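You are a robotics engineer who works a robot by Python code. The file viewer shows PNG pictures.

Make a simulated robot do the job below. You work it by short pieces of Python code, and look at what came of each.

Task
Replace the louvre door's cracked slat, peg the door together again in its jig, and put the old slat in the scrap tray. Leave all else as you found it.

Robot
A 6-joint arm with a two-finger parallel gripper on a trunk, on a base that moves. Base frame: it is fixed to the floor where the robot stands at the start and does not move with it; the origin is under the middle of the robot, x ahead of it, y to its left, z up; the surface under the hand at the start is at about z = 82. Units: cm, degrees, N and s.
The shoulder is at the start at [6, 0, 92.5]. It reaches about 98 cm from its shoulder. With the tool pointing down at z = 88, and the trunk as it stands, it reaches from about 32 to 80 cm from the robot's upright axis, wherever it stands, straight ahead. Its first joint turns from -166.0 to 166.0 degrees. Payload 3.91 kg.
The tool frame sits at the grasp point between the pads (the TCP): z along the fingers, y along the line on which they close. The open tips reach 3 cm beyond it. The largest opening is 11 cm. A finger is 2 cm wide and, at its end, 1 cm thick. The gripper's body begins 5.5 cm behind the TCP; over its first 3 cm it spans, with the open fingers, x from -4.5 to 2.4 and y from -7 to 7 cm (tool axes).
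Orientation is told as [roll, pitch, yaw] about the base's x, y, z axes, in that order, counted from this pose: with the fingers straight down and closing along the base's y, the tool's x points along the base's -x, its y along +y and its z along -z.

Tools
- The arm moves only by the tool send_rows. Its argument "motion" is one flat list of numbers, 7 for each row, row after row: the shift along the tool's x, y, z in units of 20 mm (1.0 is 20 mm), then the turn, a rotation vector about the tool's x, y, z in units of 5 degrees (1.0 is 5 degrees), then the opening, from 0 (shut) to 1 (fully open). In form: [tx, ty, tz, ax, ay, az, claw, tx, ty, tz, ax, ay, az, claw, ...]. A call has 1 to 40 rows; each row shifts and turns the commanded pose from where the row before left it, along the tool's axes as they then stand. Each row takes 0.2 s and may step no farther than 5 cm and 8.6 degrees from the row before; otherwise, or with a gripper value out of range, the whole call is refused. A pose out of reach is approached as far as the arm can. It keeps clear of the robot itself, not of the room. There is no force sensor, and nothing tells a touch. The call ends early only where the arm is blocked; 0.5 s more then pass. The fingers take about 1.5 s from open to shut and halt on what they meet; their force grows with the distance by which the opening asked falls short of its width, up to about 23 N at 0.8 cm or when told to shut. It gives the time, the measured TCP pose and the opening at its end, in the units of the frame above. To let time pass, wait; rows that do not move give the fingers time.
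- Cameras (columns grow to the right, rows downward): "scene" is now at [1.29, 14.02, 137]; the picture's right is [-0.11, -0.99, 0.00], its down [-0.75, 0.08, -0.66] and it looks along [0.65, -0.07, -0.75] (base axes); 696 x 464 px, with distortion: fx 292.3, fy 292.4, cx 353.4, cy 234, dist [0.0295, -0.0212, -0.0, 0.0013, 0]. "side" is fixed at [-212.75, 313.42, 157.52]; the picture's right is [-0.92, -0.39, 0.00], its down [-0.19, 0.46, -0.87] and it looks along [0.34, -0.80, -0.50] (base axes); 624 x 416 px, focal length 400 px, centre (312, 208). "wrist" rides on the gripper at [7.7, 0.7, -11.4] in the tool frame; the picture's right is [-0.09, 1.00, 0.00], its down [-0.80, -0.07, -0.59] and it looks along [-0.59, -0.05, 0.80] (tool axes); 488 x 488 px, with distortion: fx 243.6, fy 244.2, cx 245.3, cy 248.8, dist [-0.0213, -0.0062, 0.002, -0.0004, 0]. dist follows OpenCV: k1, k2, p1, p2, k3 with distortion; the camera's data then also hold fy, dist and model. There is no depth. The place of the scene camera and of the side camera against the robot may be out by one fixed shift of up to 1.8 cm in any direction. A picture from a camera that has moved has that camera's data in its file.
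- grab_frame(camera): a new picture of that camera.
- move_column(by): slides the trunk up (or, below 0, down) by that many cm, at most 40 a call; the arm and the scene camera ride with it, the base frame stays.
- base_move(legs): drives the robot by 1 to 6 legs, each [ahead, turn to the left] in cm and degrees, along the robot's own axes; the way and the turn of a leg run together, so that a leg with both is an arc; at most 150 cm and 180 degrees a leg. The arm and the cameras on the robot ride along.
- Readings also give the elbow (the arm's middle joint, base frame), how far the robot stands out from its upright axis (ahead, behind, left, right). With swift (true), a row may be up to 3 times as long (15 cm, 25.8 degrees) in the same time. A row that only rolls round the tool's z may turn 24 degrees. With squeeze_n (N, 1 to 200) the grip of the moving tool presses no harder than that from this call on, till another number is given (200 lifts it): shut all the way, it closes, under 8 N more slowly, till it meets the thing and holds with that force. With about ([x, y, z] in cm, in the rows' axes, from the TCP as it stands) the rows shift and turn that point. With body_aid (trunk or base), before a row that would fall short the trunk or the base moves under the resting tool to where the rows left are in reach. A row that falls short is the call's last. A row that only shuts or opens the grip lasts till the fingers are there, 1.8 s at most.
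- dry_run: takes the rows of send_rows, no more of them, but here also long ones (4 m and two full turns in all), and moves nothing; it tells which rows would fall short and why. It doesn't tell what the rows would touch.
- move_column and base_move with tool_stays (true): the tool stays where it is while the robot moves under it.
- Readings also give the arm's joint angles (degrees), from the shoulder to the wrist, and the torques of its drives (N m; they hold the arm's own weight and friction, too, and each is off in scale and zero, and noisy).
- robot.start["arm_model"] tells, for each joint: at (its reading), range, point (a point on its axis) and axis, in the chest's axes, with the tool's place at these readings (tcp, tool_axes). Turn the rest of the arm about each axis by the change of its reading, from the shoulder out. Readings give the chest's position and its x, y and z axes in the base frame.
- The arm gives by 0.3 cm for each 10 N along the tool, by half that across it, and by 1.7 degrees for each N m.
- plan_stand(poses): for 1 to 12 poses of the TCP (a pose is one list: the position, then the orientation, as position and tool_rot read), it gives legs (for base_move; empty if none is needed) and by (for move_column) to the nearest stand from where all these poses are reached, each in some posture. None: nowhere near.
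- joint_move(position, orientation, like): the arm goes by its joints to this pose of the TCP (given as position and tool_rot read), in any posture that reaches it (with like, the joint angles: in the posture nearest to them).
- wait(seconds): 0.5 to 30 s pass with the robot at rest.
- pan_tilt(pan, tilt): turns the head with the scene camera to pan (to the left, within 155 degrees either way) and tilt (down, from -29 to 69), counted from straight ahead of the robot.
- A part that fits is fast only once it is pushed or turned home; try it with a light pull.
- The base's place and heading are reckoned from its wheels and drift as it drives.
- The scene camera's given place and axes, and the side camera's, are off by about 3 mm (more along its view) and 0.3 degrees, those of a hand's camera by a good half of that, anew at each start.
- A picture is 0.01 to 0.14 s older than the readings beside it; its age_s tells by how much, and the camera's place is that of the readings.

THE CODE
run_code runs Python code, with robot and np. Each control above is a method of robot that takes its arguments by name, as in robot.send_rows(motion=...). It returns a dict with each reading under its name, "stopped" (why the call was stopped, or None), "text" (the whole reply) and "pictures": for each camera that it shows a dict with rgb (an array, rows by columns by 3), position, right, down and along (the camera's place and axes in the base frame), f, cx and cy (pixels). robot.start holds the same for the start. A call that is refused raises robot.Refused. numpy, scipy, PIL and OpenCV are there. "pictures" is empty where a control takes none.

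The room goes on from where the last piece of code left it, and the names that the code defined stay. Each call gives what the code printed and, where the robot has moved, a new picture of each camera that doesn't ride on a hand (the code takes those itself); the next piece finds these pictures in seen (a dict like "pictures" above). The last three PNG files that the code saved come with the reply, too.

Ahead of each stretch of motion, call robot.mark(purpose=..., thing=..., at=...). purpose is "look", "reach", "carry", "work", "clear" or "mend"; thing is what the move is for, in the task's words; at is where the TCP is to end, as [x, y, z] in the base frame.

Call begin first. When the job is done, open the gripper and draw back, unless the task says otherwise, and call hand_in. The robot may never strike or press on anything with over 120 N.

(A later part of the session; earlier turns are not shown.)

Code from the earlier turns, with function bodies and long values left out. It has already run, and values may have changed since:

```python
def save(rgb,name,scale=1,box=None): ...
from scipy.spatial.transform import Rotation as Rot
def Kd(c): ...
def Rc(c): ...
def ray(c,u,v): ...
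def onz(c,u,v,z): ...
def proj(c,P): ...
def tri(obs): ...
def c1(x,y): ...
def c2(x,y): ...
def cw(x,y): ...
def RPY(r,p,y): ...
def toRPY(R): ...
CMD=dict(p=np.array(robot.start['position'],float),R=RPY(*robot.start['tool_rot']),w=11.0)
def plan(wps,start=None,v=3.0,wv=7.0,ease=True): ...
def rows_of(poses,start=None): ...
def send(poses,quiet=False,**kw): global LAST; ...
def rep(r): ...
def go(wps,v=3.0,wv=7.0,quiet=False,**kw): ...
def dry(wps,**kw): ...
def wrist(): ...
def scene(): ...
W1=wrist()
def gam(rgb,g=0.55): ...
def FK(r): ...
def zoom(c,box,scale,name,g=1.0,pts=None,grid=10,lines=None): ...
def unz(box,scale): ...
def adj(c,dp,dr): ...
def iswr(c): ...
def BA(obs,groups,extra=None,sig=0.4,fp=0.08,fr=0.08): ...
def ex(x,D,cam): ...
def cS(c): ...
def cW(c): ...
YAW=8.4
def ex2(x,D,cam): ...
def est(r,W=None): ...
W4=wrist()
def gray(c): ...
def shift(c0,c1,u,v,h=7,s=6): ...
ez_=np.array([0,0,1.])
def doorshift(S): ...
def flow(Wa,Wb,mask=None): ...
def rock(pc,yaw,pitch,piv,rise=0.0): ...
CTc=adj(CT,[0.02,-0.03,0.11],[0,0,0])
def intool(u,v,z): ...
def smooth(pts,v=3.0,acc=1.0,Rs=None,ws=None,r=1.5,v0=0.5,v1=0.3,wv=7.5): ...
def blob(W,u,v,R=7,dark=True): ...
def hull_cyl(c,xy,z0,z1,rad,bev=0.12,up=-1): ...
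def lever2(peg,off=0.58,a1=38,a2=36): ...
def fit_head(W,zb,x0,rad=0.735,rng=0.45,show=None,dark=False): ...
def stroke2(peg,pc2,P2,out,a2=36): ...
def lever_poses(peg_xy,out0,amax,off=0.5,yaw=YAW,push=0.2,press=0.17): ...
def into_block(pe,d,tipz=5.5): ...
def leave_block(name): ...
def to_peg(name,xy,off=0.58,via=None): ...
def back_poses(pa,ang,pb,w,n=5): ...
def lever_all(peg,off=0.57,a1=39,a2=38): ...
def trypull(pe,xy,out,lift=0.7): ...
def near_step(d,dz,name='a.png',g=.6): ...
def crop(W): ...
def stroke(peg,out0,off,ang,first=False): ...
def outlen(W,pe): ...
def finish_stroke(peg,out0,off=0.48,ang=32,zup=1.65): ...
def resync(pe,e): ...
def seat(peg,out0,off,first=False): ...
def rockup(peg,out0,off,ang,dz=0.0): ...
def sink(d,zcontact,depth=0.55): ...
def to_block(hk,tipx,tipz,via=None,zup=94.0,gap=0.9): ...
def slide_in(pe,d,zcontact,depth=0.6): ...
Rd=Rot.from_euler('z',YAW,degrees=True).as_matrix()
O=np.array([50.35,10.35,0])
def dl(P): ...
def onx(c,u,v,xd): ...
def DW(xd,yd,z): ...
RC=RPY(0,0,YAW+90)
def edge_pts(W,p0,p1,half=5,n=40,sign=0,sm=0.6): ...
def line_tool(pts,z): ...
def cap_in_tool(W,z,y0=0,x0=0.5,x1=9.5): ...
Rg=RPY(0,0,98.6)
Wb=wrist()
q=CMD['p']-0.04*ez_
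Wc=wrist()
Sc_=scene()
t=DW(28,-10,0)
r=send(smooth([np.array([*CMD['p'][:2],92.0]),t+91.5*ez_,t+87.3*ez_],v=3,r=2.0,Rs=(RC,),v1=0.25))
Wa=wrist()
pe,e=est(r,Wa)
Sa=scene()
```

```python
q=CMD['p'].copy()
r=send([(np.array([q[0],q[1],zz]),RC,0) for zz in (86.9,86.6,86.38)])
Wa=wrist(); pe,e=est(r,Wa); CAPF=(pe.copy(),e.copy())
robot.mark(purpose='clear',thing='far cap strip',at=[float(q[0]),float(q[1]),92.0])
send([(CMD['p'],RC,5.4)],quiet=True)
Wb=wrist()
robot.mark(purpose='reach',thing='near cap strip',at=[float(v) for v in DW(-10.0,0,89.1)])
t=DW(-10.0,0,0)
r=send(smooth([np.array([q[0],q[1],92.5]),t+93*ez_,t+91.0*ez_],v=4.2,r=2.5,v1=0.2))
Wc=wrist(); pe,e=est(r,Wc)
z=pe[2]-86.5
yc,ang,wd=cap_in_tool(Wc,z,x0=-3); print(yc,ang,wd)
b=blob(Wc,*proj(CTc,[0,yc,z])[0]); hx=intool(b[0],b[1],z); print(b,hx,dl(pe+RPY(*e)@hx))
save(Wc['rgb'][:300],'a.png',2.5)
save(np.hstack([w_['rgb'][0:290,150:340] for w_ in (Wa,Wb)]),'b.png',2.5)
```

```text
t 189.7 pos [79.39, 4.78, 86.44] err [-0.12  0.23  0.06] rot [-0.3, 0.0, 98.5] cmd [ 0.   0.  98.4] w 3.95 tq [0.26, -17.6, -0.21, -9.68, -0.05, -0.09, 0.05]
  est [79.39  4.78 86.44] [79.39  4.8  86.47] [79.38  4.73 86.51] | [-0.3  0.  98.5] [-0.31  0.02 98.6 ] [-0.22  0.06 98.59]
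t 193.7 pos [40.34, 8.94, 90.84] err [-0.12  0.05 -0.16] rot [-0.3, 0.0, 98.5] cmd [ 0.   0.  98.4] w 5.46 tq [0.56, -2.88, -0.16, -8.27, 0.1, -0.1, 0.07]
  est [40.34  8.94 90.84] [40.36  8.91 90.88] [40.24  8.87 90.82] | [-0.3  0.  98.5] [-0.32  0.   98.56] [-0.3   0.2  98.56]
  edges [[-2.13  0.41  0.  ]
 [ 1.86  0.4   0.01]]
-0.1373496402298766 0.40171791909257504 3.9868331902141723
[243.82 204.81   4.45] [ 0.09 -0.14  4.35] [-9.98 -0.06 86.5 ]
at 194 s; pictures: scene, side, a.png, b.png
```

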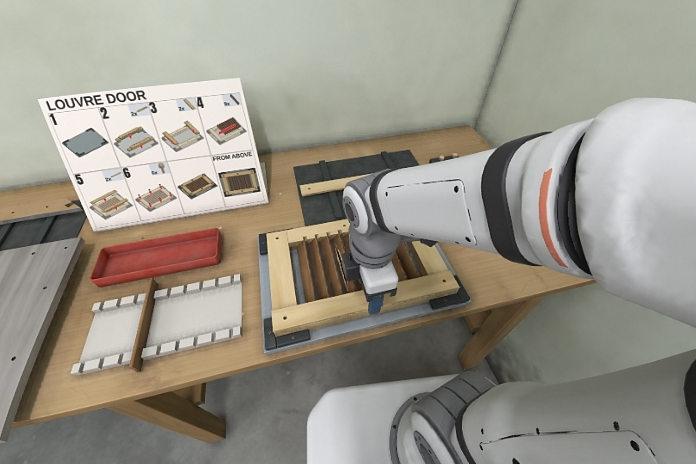

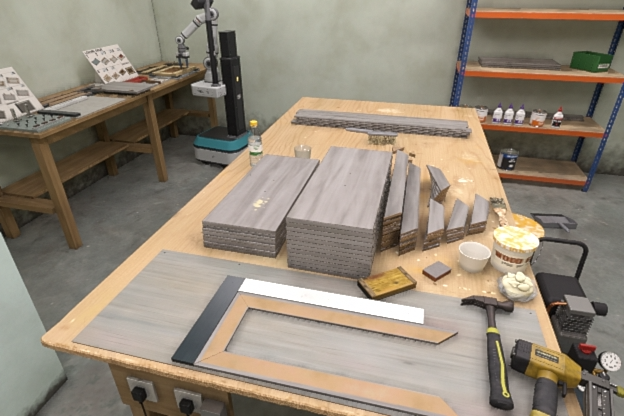

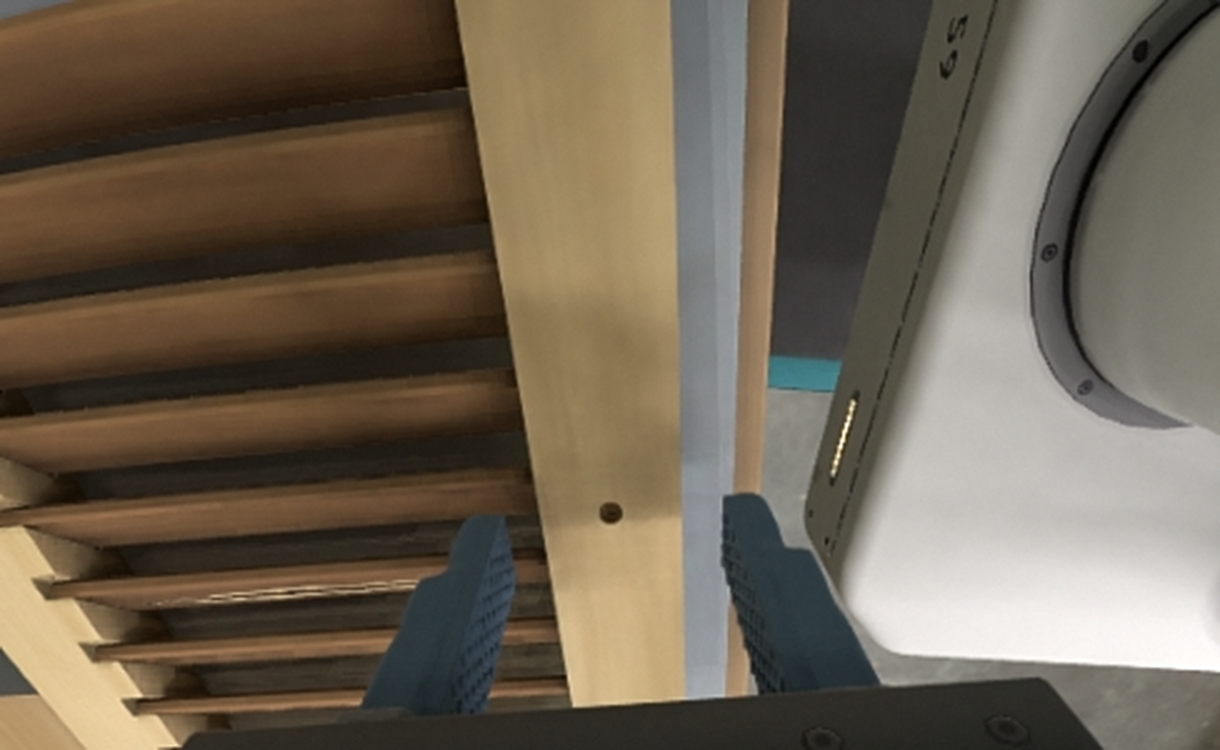

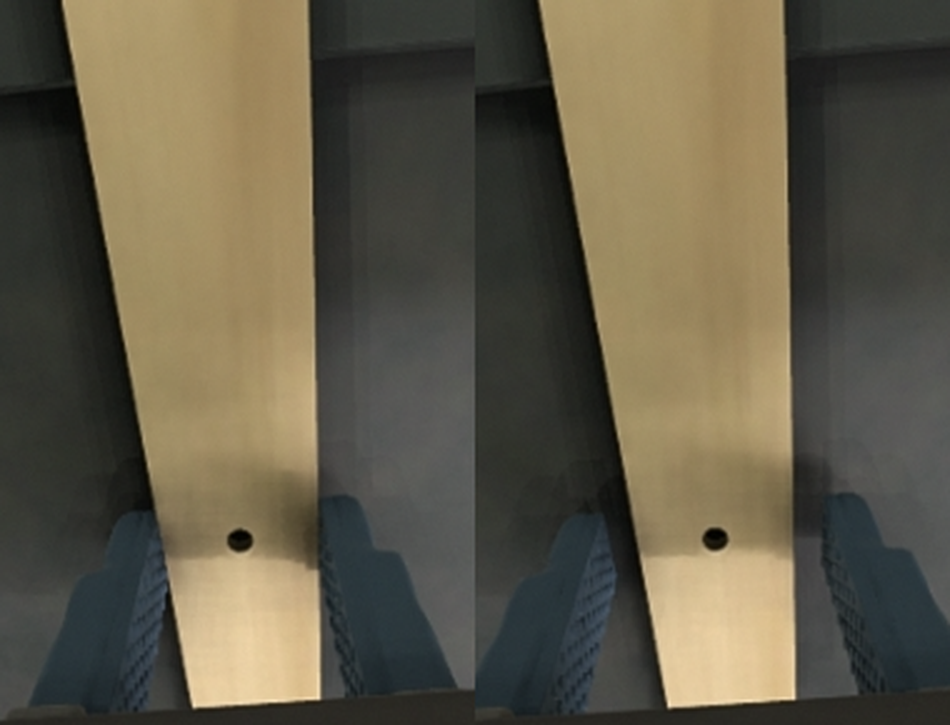

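```python
resync(pe,e)
t=pe+RPY(*e)@[0.05,-0.12,0]; Rg=RPY(0,0,98.2)
r=send([(np.array([t[0],t[1],zz]),Rg,5.2) for zz in (90.2,89.6,89.25,89.1)])
Wb=wrist(); pe,e=est(r,Wb)
print(cap_in_tool(Wb,pe[2]-86.5,x0=2))
if abs(pe[2]-89.13)<0.2:
    robot.mark(purpose='carry',thing='near cap strip',at=[float(v) for v in DW(21,-10,86.5)])
    q=CMD['p']+(89.13-pe[2])*0.7*ez_
    r=send([(q,Rg,4.5),(q,Rg,0),(q+0.3*ez_,Rg,0),(q+0.75*ez_,Rg,0)])
    Wc=wrist(); pe,e=est(r,Wc); Sc_=scene()
    save(np.hstack([w_['rgb'][0:290,150:340] for w_ in (Wb,Wc)]),'a.png',3.6)
    save(Sc_['rgb'][260:360,255:475],'b.png',6)
```

```text
t 195.0 pos [40.63, 8.97, 89.05] err [ 0.19  0.1  -0.05] rot [0.3, -0.1, 98.0] cmd [ 0.   0.  98.2] w 5.25 tq [0.16, -3.65, -0.34, -8.14, -0.03, 0.04, 0.03]
  est [40.63  8.97 89.05] [40.5   8.91 89.08] [40.42  8.93 88.99] | [ 0.3 -0.1 98. ] [ 0.32 -0.08 98.06] [ 0.44  0.1  98.01]
  edges [[-1.98 -0.1   0.  ]
 [ 2.02 -0.11  0.01]]
(np.float64(0.020539117973586984), np.float64(-0.10452025853612477), np.float64(4.006955469152823))
t 196.9 pos [40.5, 9.0, 89.73] err [ 0.06  0.13 -0.18] rot [-0.1, 0.0, 98.0] cmd [ 0.   0.  98.2] w 3.95 tq [0.68, -3.85, -0.11, -8.4, -0.01, -0.01, 0.03]
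  est [40.5   9.   89.73] [40.57  8.9  89.72] [40.5  8.9 89.6] | [-0.1  0.  98. ] [-0.12  0.05 98.07] [-0.09  0.12 97.99]
at 197 s; pictures: scene, side, a.png, b.png
```

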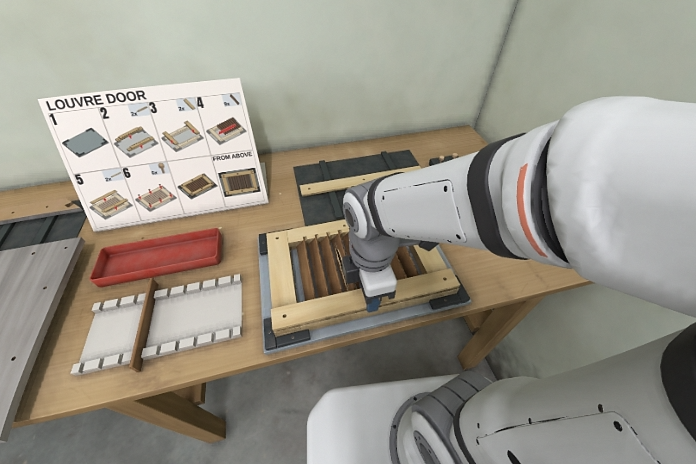

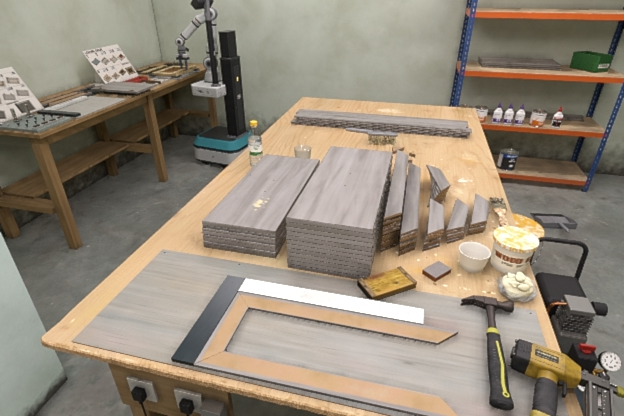

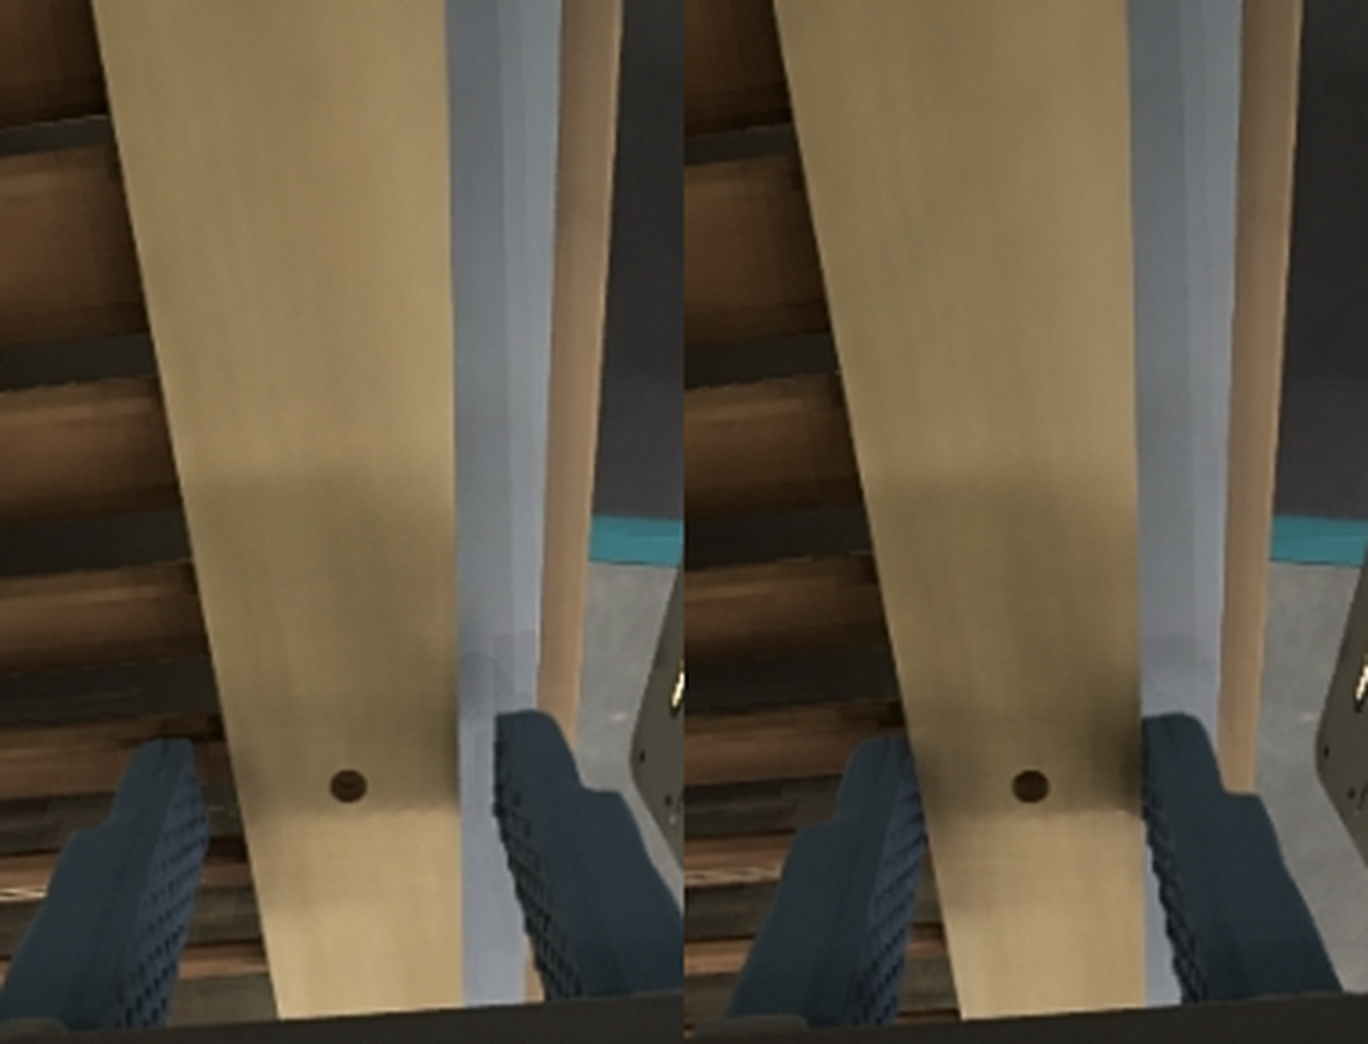

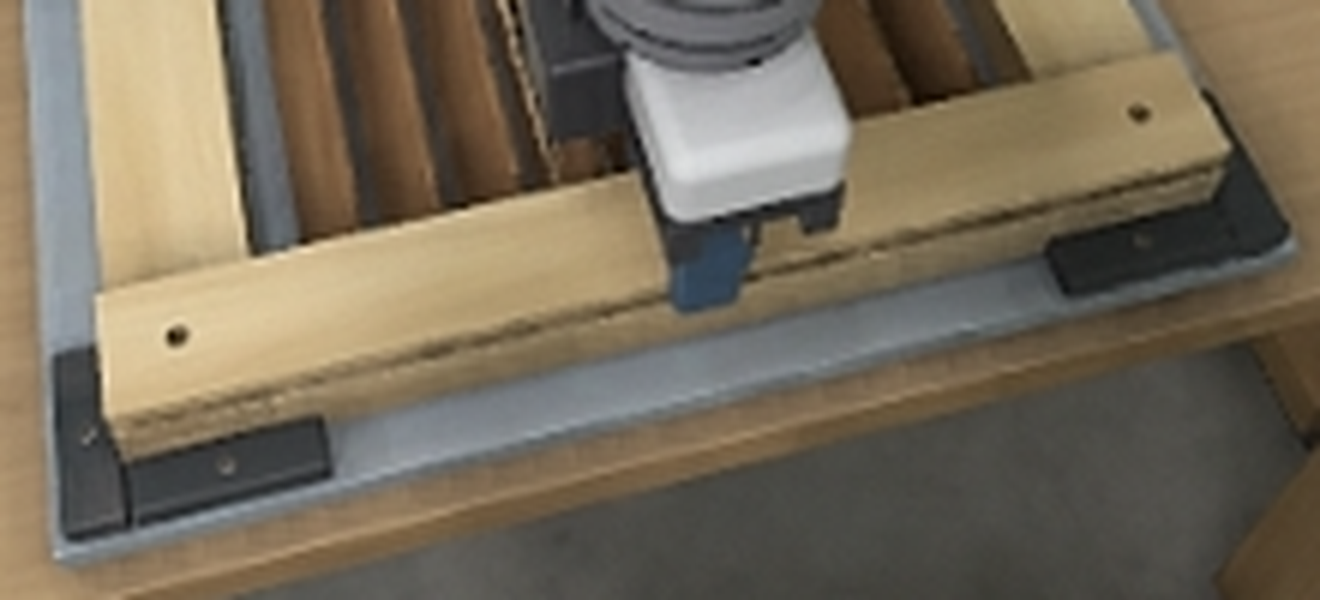

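```python
t=DW(20.5,-10,0); resync(pe,e)
r=send(smooth([np.array([*CMD['p'][:2],92.3]),t+92*ez_,t+87.2*ez_],v=3.4,r=2.0,Rs=(RC,),v1=0.25))
Wa=wrist(); pe,e=est(r,Wa)
q=CMD['p'].copy(); dz=pe[2]-86.42
r=send([(q-dz*k*ez_,RC,0) for k in (0.55,1.0)])
Wa=wrist(); pe,e=est(r,Wa); CAPN=(pe.copy(),e.copy())
robot.mark(purpose='clear',thing='near cap strip',at=[float(q[0]),float(q[1]),92.0])
send([(CMD['p'],RC,5.4)],quiet=True)
Wb=wrist(); Sa=scene()
save(np.hstack([w_['rgb'][0:290,150:340] for w_ in (Wa,Wb)]),'b.png',2.5)
zoom(Sa,(255,205,425,345),8,'a.png')
```

```text
t 200.1 pos [72.21, 3.72, 87.28] err [0.12 0.27 0.08] rot [0.1, -0.2, 98.5] cmd [ 0.   0.  98.4] w 3.95 tq [0.47, -15.92, -0.28, -8.81, 0.04, -0.08, 0.04]
  est [72.21  3.72 87.28] [72.21  3.68 87.35] [72.17  3.56 87.22] | [ 0.1 -0.2 98.5] [-0.11 -0.08 98.64] [ 0.06 -0.04 98.57]
t 200.8 pos [72.22, 3.6, 86.46] err [0.13 0.15 0.13] rot [0.0, -0.2, 98.5] cmd [ 0.   0.  98.4] w 3.95 tq [0.26, -15.84, -0.21, -9.08, -0.02, -0.12, 0.07]
  est [72.22  3.6  86.46] [72.17  3.69 86.49] [72.09  3.65 86.37] | [ 0.  -0.2 98.5] [-0.01 -0.08 98.64] [ 0.02 -0.03 98.53]
at 201 s; pictures: scene, side, b.png, a.png
```

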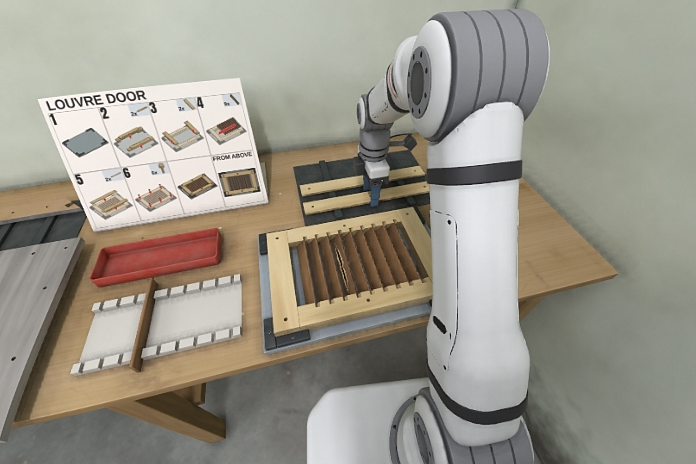

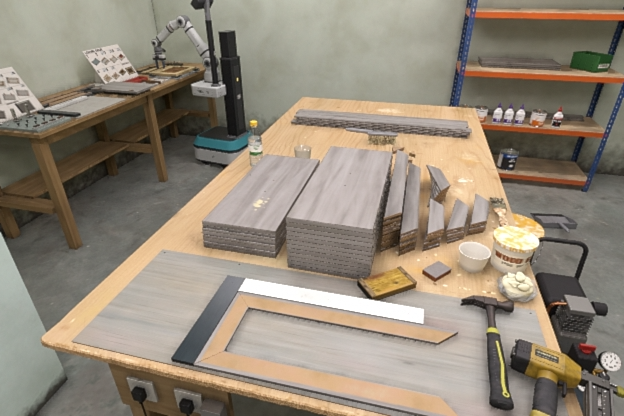

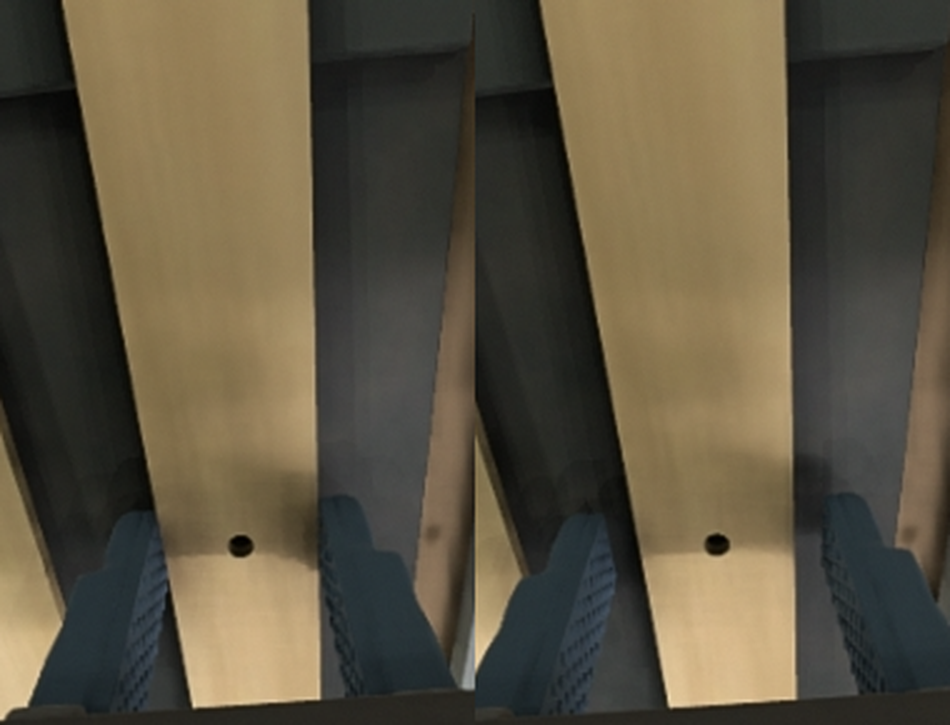

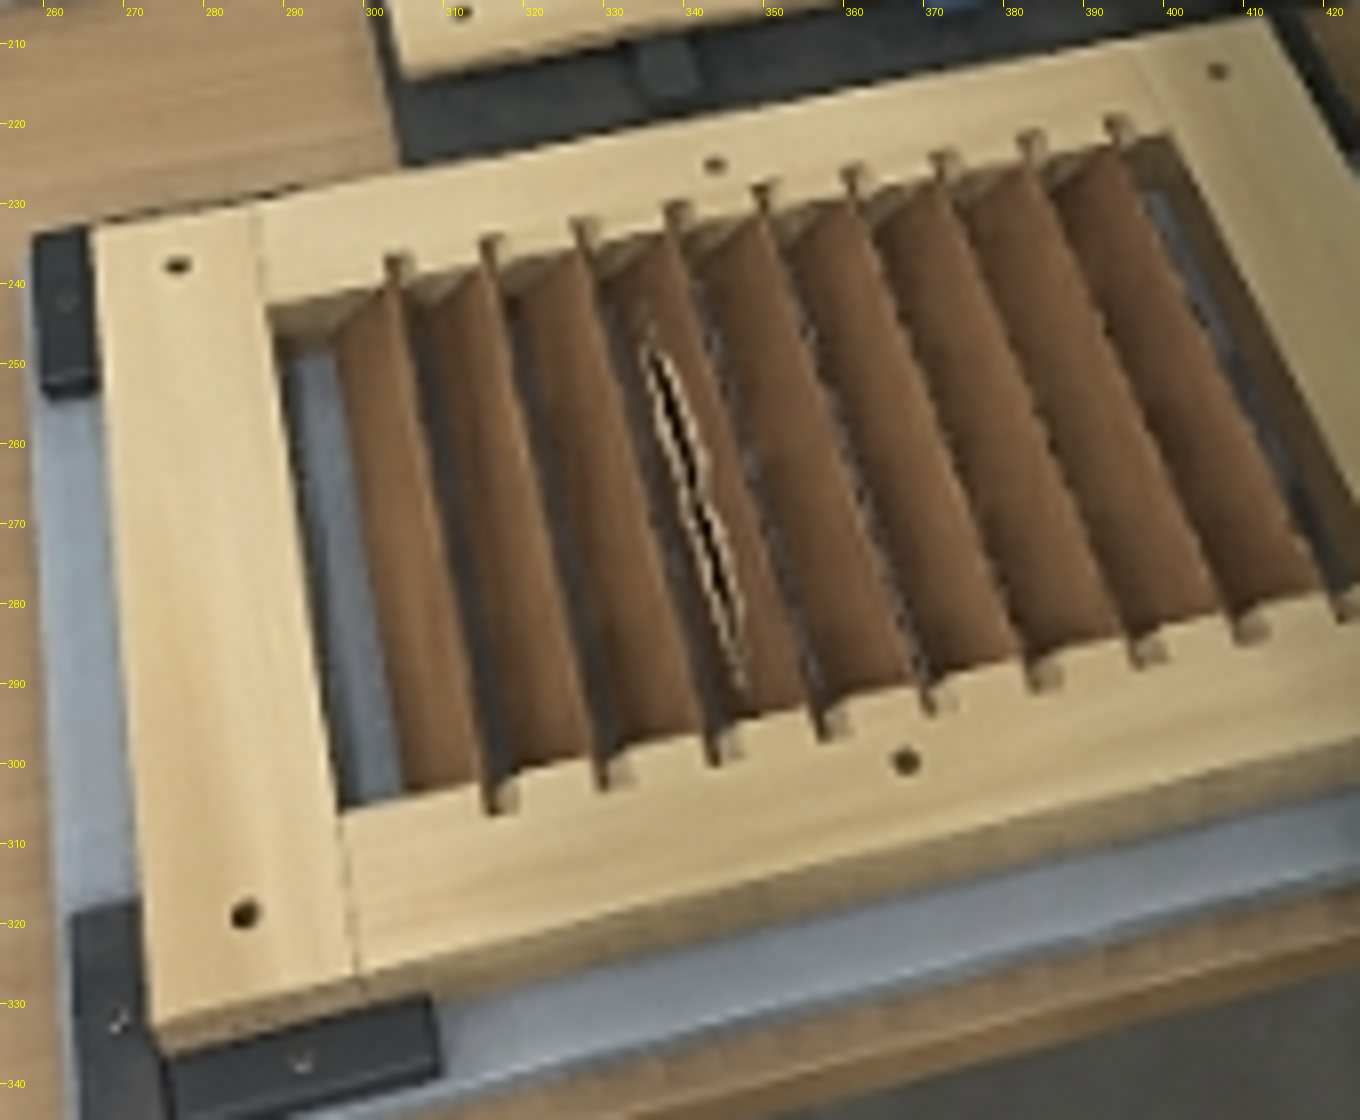

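```python
c4=cW(W4); 
for n,uv in dict(top_up=(274.3,177.0),top_lo=(267.2,177.0),bot_up=(297.6,167.0),n_top_up=(317.5,174.3),n_bot=(336.8,164.3),n_top_lo=(308.7,174),s2_top=(148.5,187.3),s2_mid=(183,175.2),s1_top=(110.5,190.3),s1_mid=(143,179.2),jig=(262,165.2)).items(): print(n,onx(c4,*uv,8.05))
Sac=cS(Sa); Z=unz((255,205),8)
for n,xy in dict(farslot_l=(664,204),farslot_r=(692,200),nearslot_l=(820,742),nearslot_r=(849,735),holeF=(715,165),holeN=(906,762),holeFL=(177,264),holeNL=(245,914),holeFR=(1217,71)).items(): print(n,dl(onz(Sac,*Z(*xy),85.92)))
# new slat in the rack
zoom(Sa,(115,270,175,380),10,'a.png',g=.8)
zoom(Sa,(80,220,235,295),8,'b.png',g=.8)
zoom(W1,(230,120,330,260),9,'c.png',g=.8)
```

```text
top_up [ 8.05  1.86 85.5 ]
top_lo [ 8.05  1.4  85.4 ]
bot_up [ 8.05  3.65 83.89]
n_top_up [ 8.05  4.64 85.6 ]
n_bot [ 8.05  6.38 83.94]
n_top_lo [ 8.05  4.11 85.43]
s2_top [ 8.05 -6.58 85.52]
s2_mid [ 8.05 -4.61 83.67]
s1_top [ 8.05 -9.29 85.46]
s1_mid [ 8.05 -7.58 83.79]
jig [ 8.05  1.19 82.88]
farslot_l [ 8.97  1.7  85.92]
farslot_r [ 8.92  0.87 85.92]
nearslot_l [-9.04  1.86 85.92]
nearslot_r [-9.03  1.13 85.92]
holeF [10.1  -0.1  85.92]
holeN [-10.07  -0.01  85.92]
holeFL [10.23 15.63 85.92]
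holeNL [-9.93 15.8  85.92]
holeFR [ 10.03 -15.92  85.92]
at 201 s; pictures: a.png, b.png, c.png
```

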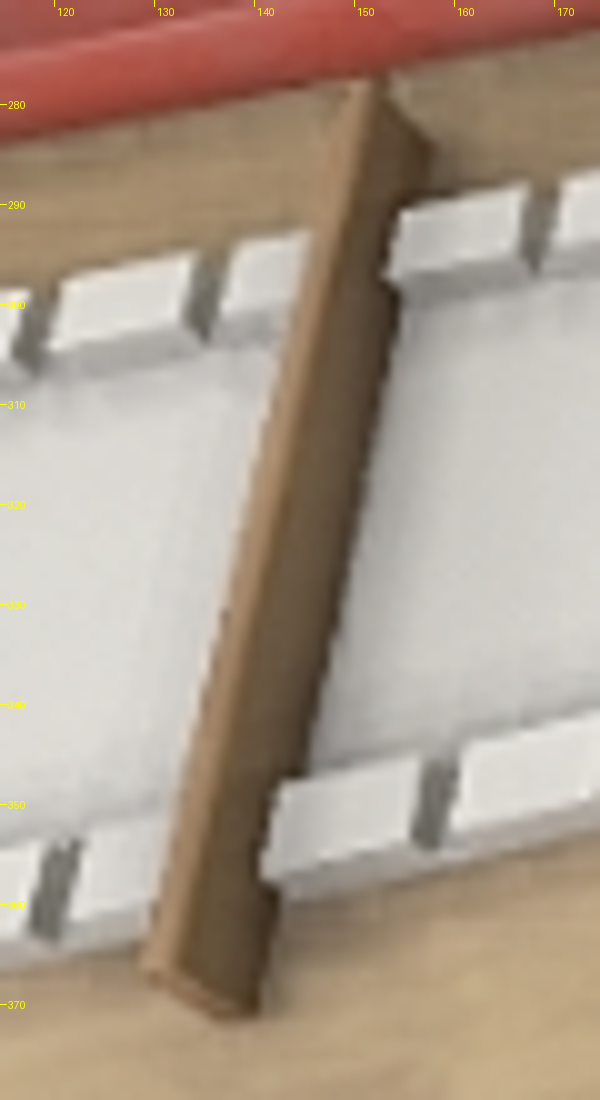

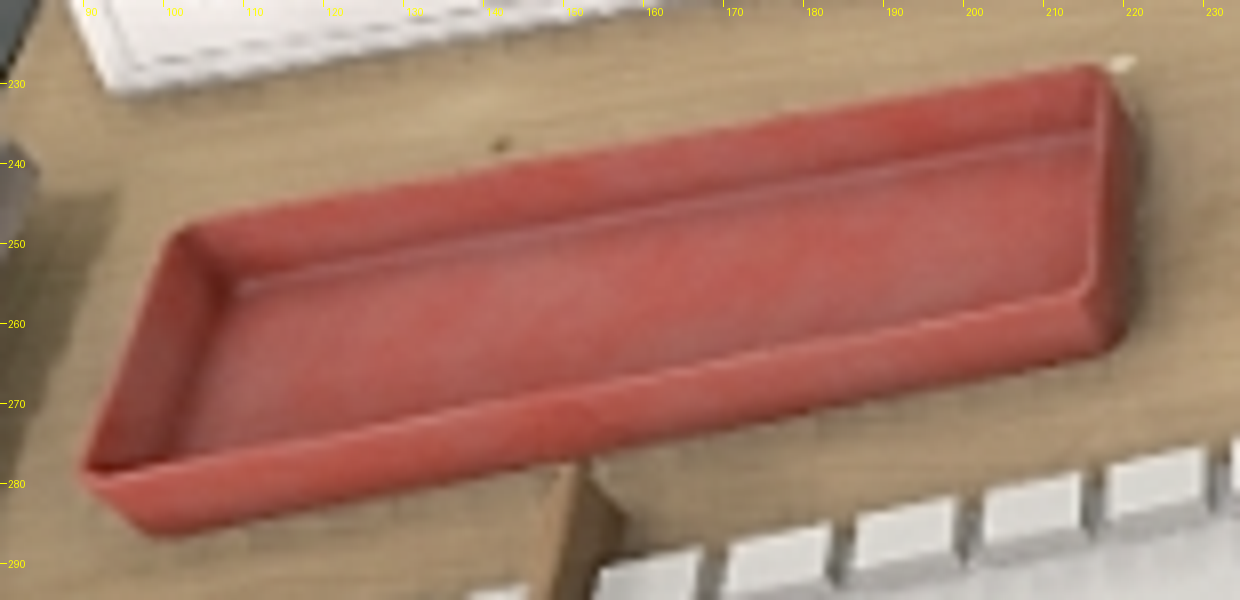

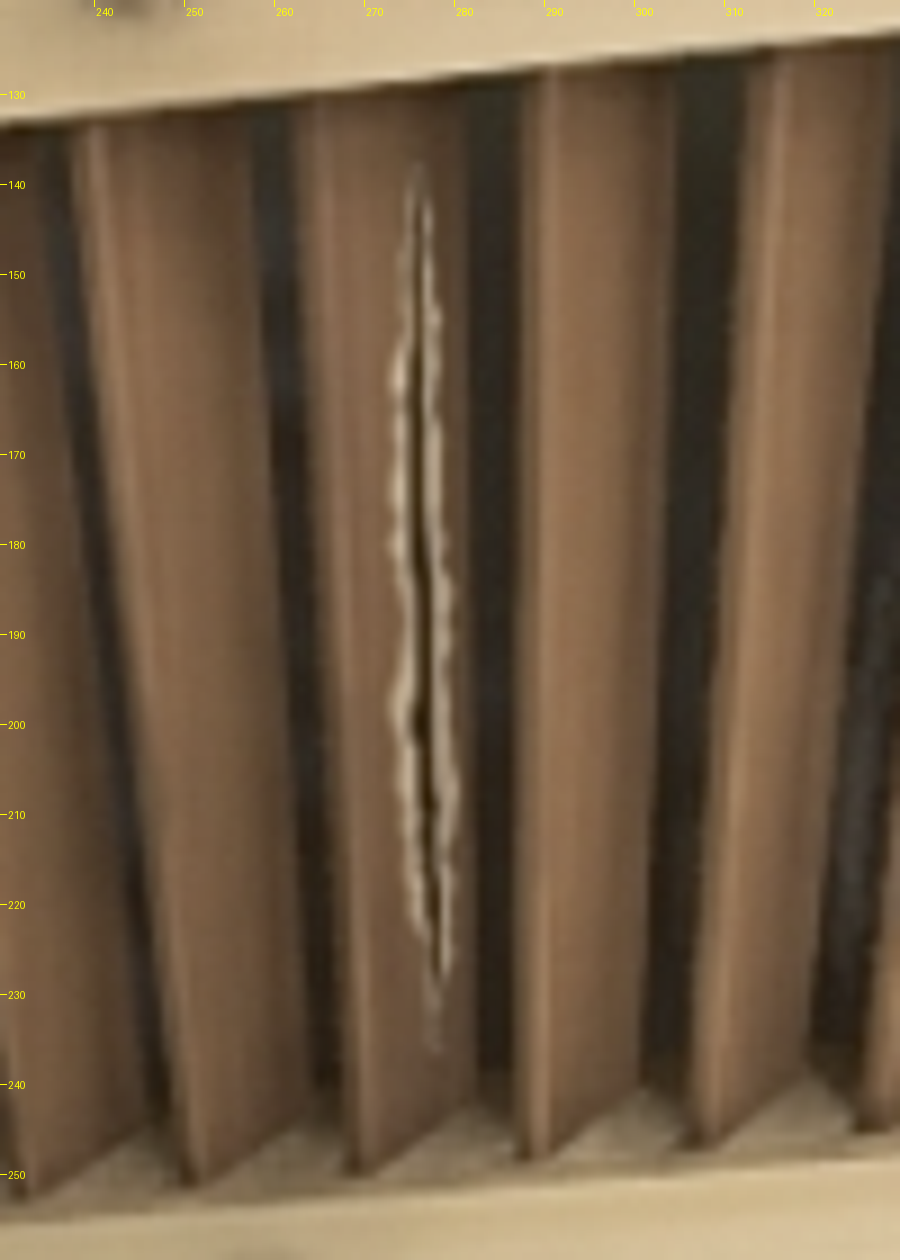

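```python
LEAN=45.0
RS=RPY(LEAN,0,YAW); U=-RS[:,2]; N=RS[:,1]
top=DW(0,1.65,85.5)
hov=top+U*6.0
print(hov,dry([(np.array([*CMD['p'][:2],93]),RC,5.4),(top+U*9,RS,1.0),(top+U*2,RS,1.0)]))
pe,e=CAPN; resync(pe,e)
robot.mark(purpose='reach',thing='cracked slat',at=[float(v) for v in top+U*2])
r=send(smooth([np.array([*CMD['p'][:2],93.5]),top+U*11.5,hov],v=3.5,r=2.5,Rs=(RS,0.08,0.88),ws=(1.6,0.2,0.8),v1=0.2))
print(r['text'])
Wa=wrist(); pe,e=est(r,Wa); Sa=scene()
save(gam(Wa['rgb'][:300],.8),'a.png',3)
```

```text
[50.73  7.79 89.74] every row is in reach
t 205.5 pos [50.62, 7.55, 89.99] err [-0.11 -0.24  0.25] rot [45.2, 0.1, 8.3] cmd [45.   0.   8.4] w 1.56 tq [-0.15, -9.26, -0.33, -7.04, 0.76, 0.34, 0.03]
t: 205.5
position: [50.62, 7.55, 89.99]
tool_rot: [45.2, 0.1, 8.3]
width: 1.56
joint angles: [10.9, 9.5, 0.0, 133.0, 47.4, 65.4, -50.7]
joint torques: [-0.15, -9.26, -0.33, -7.04, 0.76, 0.34, 0.03]
elbow: [27.74, -2.01, 131.13]
joints allow a turn about the tool's z of: [220.0, -120.0]
trunk travel left (down, up): [-35.0, 26.0]
robot x, y, heading: [11.78, -0.16, -0.2]
stands out: [47.1, 26.0, 26.3, 26.3]
chest position: [11.49, -0.08, 92.47]
chest axes: [[1.0, -0.0013, -0.0001], [0.0013, 1.0, 0.0], [0.0001, 0.0, 1.0]]
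head pan, tilt: [-6.3, 48.8]
  est [50.62  7.55 89.99] [50.56  7.53 89.81] [50.49  7.6  89.87] | [45.2  0.1  8.3] [45.18  0.08  8.35] [45.27  0.02  8.47]
at 205 s; pictures: scene, side, a.png
```

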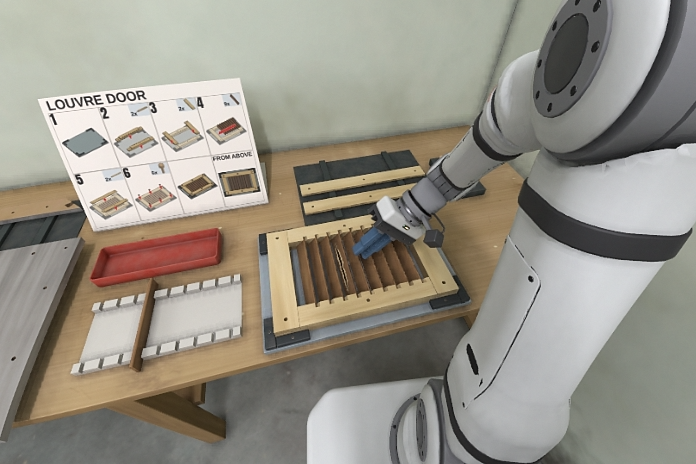

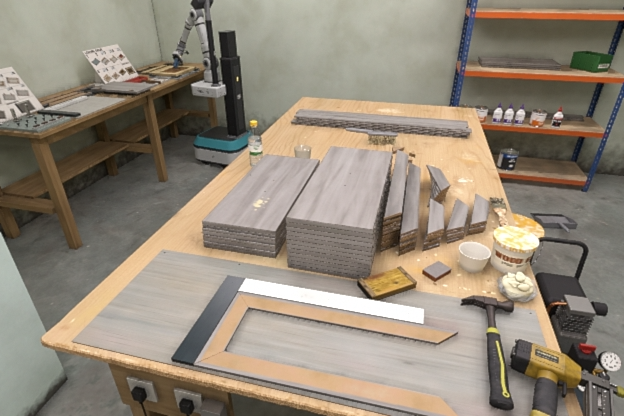

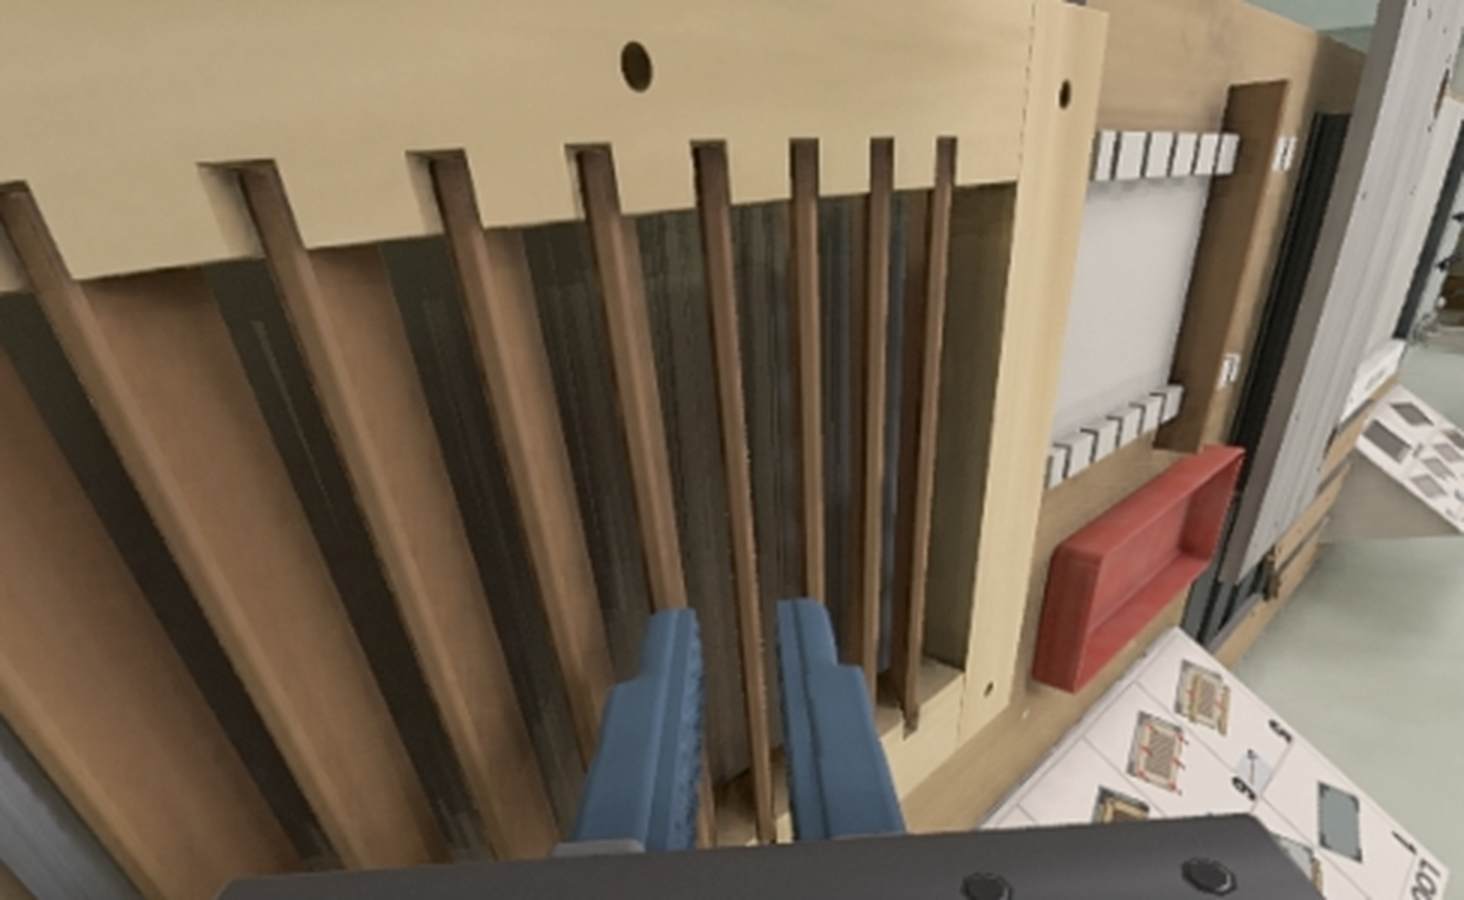

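```python
WS=Wa; PS=(pe.copy(),e.copy())
zoom(WS,(130,35,320,115),7.5,'a.png',g=.7,grid=5)
zoom(WS,(190,160,310,290),9,'b.png',g=.7,grid=5)
# grey profile across the slats
g=np.asarray(WS['rgb']).astype(float)
import matplotlib; matplotlib.use('Agg'); import matplotlib.pyplot as plt
plt.figure(figsize=(15,5)); 
for row in (100,150,190): plt.plot(g[row-1:row+2,:,0].mean(0),'.-',label=str(row))
plt.xlim(140,325); plt.xticks(range(140,325,5),fontsize=7); plt.grid(); plt.legend(); plt.savefig('c.png',bbox_inches='tight')
```

```text
Traceback (most recent call last):
  File "code89", line 7, in <module>
    import matplotlib; matplotlib.use('Agg'); import matplotlib.pyplot as plt
    ^^^^^^^^^^^^^^^^^
ModuleNotFoundError: No module named 'matplotlib'
at 205 s; pictures: a.png, b.png
```

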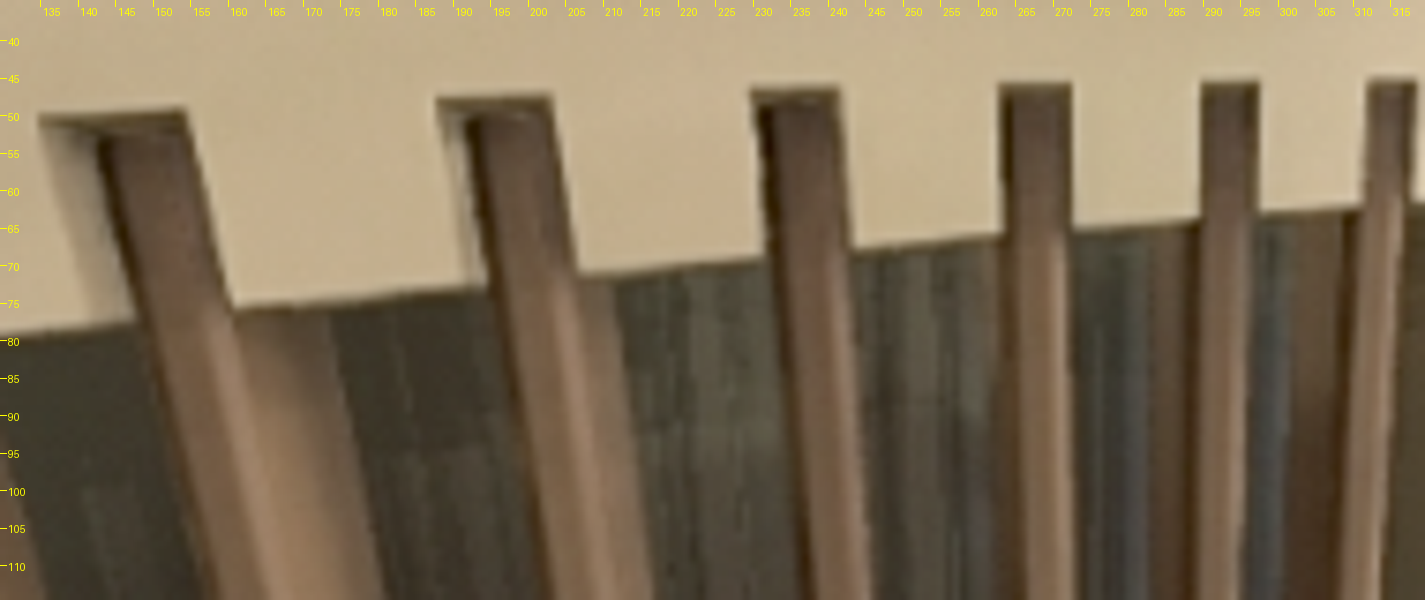

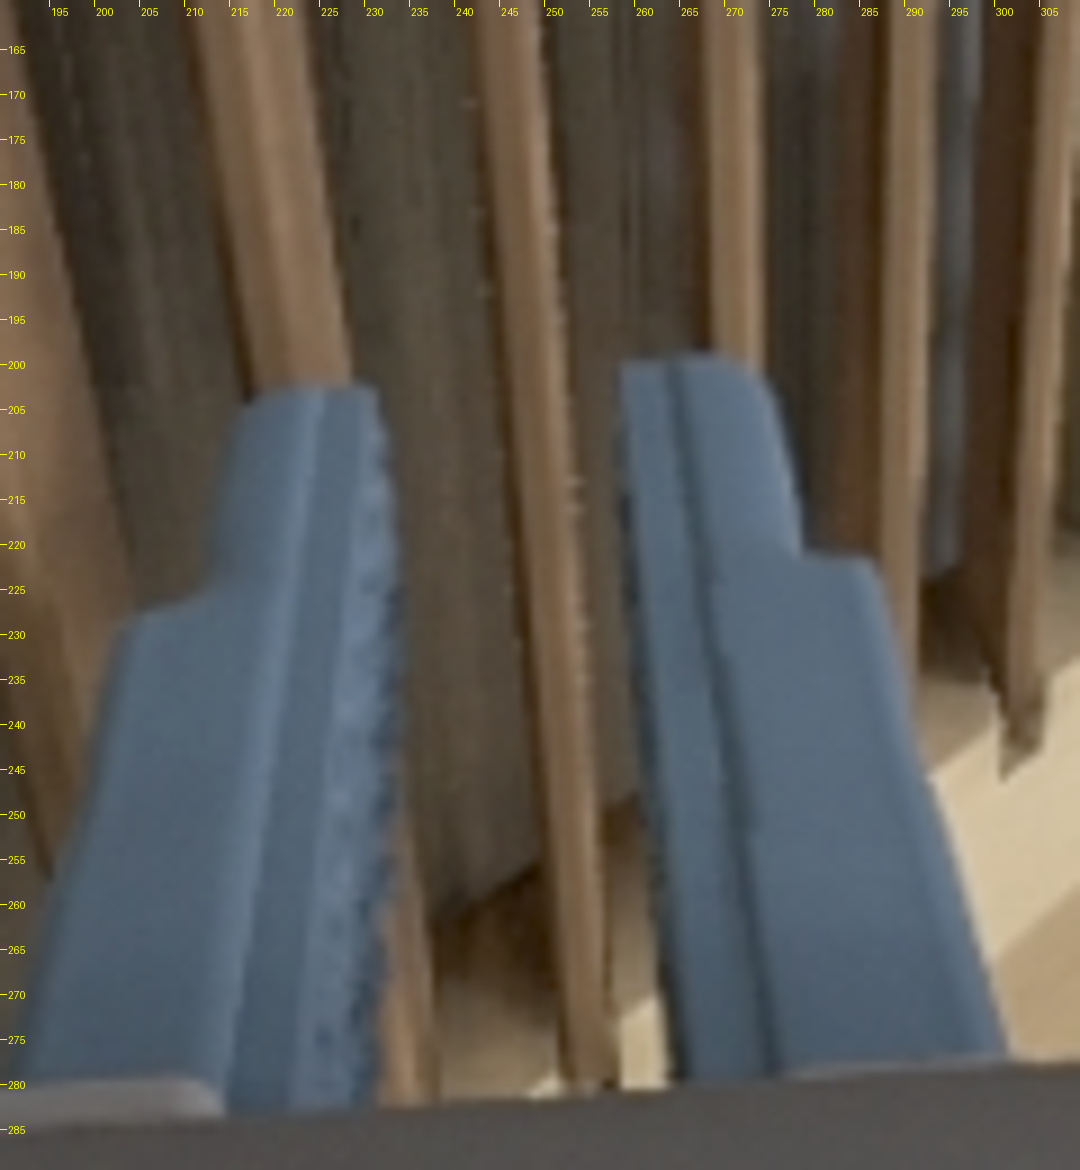

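```python
pe,e=PS; Rt_=RPY(*e)
def camfull(pe,e):
    R=RPY(*e); c=dict(CTc); c['position']=pe+R@CTc['position']; M=Rc(CTc)@R.T; c['right'],c['down'],c['along']=M; return c
cw_=camfull(pe,e)
for n,uv in dict(s4a=(229.8,46.6),s4b=(241.3,46.3),s4c=(231.3,69),s4d=(243,67.8),s5a=(187.7,47.7),s5b=(203,47.3),s6a=(134.7,49.8),s6b=(154.2,49),s3a=(262.8,45.7),s3b=(272.4,45.7),s2a=(289.7,45.5),s2b=(297.4,45.4),hole=(212,22)).items():
    P=onz(cw_,*uv,85.92); print(n,dl(P),Rt_.T@(P-pe))
# slat model fit: centre line y at z=85.5, lean, width, thickness, top
def slat_sil(par,k,xd):
    y0,lean,top,wid,th=par; a=np.radians(lean); u=np.array([0,-np.cos(a),np.sin(a)]); n=np.array([0,np.sin(a),np.cos(a)])
    c=np.array([xd,y0+2.75*k,85.5])
    return [O+Rd@(c+u*s+n*t) for s in (top,top-wid) for t in (th/2,-th/2)]
for row,(l4,r4,l5,r5) in {100:(236.3,245.0,200.5,214.6),190:(243.7,251.3,214.3,227.2),250:(248.8,256.0,np.nan,np.nan)}.items():
    print(row,[intool(u_,row,6.15)[:2] for u_ in (l4,r4)],[intool(l5,row,4.2)[:2],intool(r5,row,4.2+2.8)[:2]] if l5==l5 else '')
for n,uv in dict(tip_in=(258.6,200),tip_out=(275,203),step_in=(278.7,220.7),step_out=(286.5,222),up=(301.5,277)).items():
    r_=ray(CTc,*uv);o=CTc['position']; print(n,o+r_*(0.97-o[0])/r_[0], o+r_*(0.6-o[0])/r_[0])
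```

```text
s4a [-9.14  1.1  85.92] [ 8.93 -0.09  5.56]
s4b [-9.14  1.97 85.92] [8.93 0.53 6.18]
s4c [-8.13  1.04 85.92] [ 7.92 -0.13  5.52]
s4d [-8.13  1.97 85.92] [7.93 0.53 6.18]
s5a [-9.15 -1.63 85.92] [ 8.95 -2.01  3.63]
s5b [-9.15 -0.71 85.92] [ 8.94 -1.36  4.28]
s6a [-9.17 -4.32 85.92] [ 8.96 -3.9   1.72]
s6b [-9.16 -3.41 85.92] [ 8.95 -3.26  2.37]
s3a [-9.14  3.78 85.92] [8.93 1.8  7.47]
s3b [-9.13  4.68 85.92] [8.92 2.43 8.1 ]
s2a [-9.12  6.46 85.92] [8.92 3.69 9.37]
s2b [-9.12  7.33 85.92] [8.92 4.3  9.99]
hole [-10.15   0.07  85.92] [ 9.94 -0.81  4.84]
100 [array([ 6.33, -0.04]), array([6.29, 0.5 ])] [array([ 6.67, -1.91]), array([ 6.39, -1.47])]
190 [array([ 0.42, -0.13]), array([0.37, 0.45])] [array([ 1.42, -2.  ]), array([ 0.18, -1.47])]
250 [array([-5.25, -0.19]), array([-5.3 ,  0.45])] 
tip_in [0.97 0.9  3.07] [0.6  0.91 3.85]
tip_out [0.97 1.89 2.47] [0.6  1.95 3.21]
step_in [0.97 1.88 0.3 ] [0.6  1.94 0.93]
step_out [0.97 2.27 0.11] [0.6  2.36 0.72]
up [ 0.97  2.29 -4.17] [ 0.6   2.38 -3.79]
at 205 s; pictures: none, as the robot has not moved
```

```python
resync(pe,e); Rg=Rt_@Rot.from_euler('z',0.3,degrees=True).as_matrix(); Rg=RPY(45.0,*toRPY(Rg)[1:])
print(toRPY(Rg))
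robot.mark(purpose='reach',thing='cracked slat',at=[float(v) for v in pe+Rg@[0,0.19,3.95]])
P0=pe+Rt_@[-0.1,0.15,0]
r=send([(P0+Rg@[0,0,0.3],Rg,0.9),(P0+Rg@[0,0,0.6],Rg,0.9),(P0+Rg@[0,0,0.8],Rg,0.9)])
Wa=wrist(); pe2,e2=est(r,Wa); adv=Rg[:,2]@(pe2-pe); print(adv)
def slat_y(W,z,rows=(100,150,190),y0=0,zs5=None):
    for row in rows:
        u0=np.interp(row,*proj(CTc,[[xx,y0,z] for xx in np.linspace(12,-6,30)])[:,::-1].T)
        g=np.asarray(W['rgb']).astype(np.float32)[row-2:row+3,:,0].mean(0)
        gi=np.interp(np.arange(0,488,.1),np.arange(488),g); d=gi[10:]-gi[:-10]; uu=np.arange(len(d))*.1+.5
        m=(uu>u0-9)&(uu<u0+1); l=uu[m][np.argmax(d[m])]
        m=(uu>u0)&(uu<u0+9); rr=uu[m][np.argmin(d[m])]
        m=(uu>u0-27)&(uu<u0-12); r5=uu[m][np.argmin(d[m])]
        print(row,round(l,1),round(rr,1),round(r5,1),intool(l,row,z)[:2],intool(rr,row,z)[1].round(2),'slat5 face',intool(r5,row,z+0.8)[1].round(2))
slat_y(WS,6.2,y0=0.17); slat_y(Wa,6.2-adv)
zoom(Wa,(200,150,300,250),9,'a.png',g=.7,grid=5)
```

```text
[45.    0.28  8.16]
t 206.3 pos [50.57, 8.42, 89.28] err [ 0.01  0.18 -0.15] rot [45.2, 0.1, 8.3] cmd [45.    0.28  8.16] w 0.93 tq [0.07, -9.06, -0.29, -6.62, 0.76, 0.37, 0.06]
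  est [50.57  8.42 89.28] [50.63  8.42 89.39] [50.56  8.45 89.36] | [45.2  0.1  8.3] [45.19  0.    8.33] [45.31  0.16  8.38]
0.9954247705814352
100 237.5 244.5 214.5 [6.32 0.03] 0.46 slat5 face -1.48
150 241.5 248.5 221.5 [ 3.32 -0.01] 0.47 slat5 face -1.48
190 245.5 251.5 226.5 [0.39 0.01] 0.46 slat5 face -1.52
100 232.5 241.5 209.3 [ 6.43 -0.22] 0.3 slat5 face -1.68
150 237.5 245.5 216.5 [ 3.6  -0.23] 0.29 slat5 face -1.7
190 241.5 248.5 221.5 [ 0.84 -0.24] 0.26 slat5 face -1.78
at 206 s; pictures: scene, side, a.png
```

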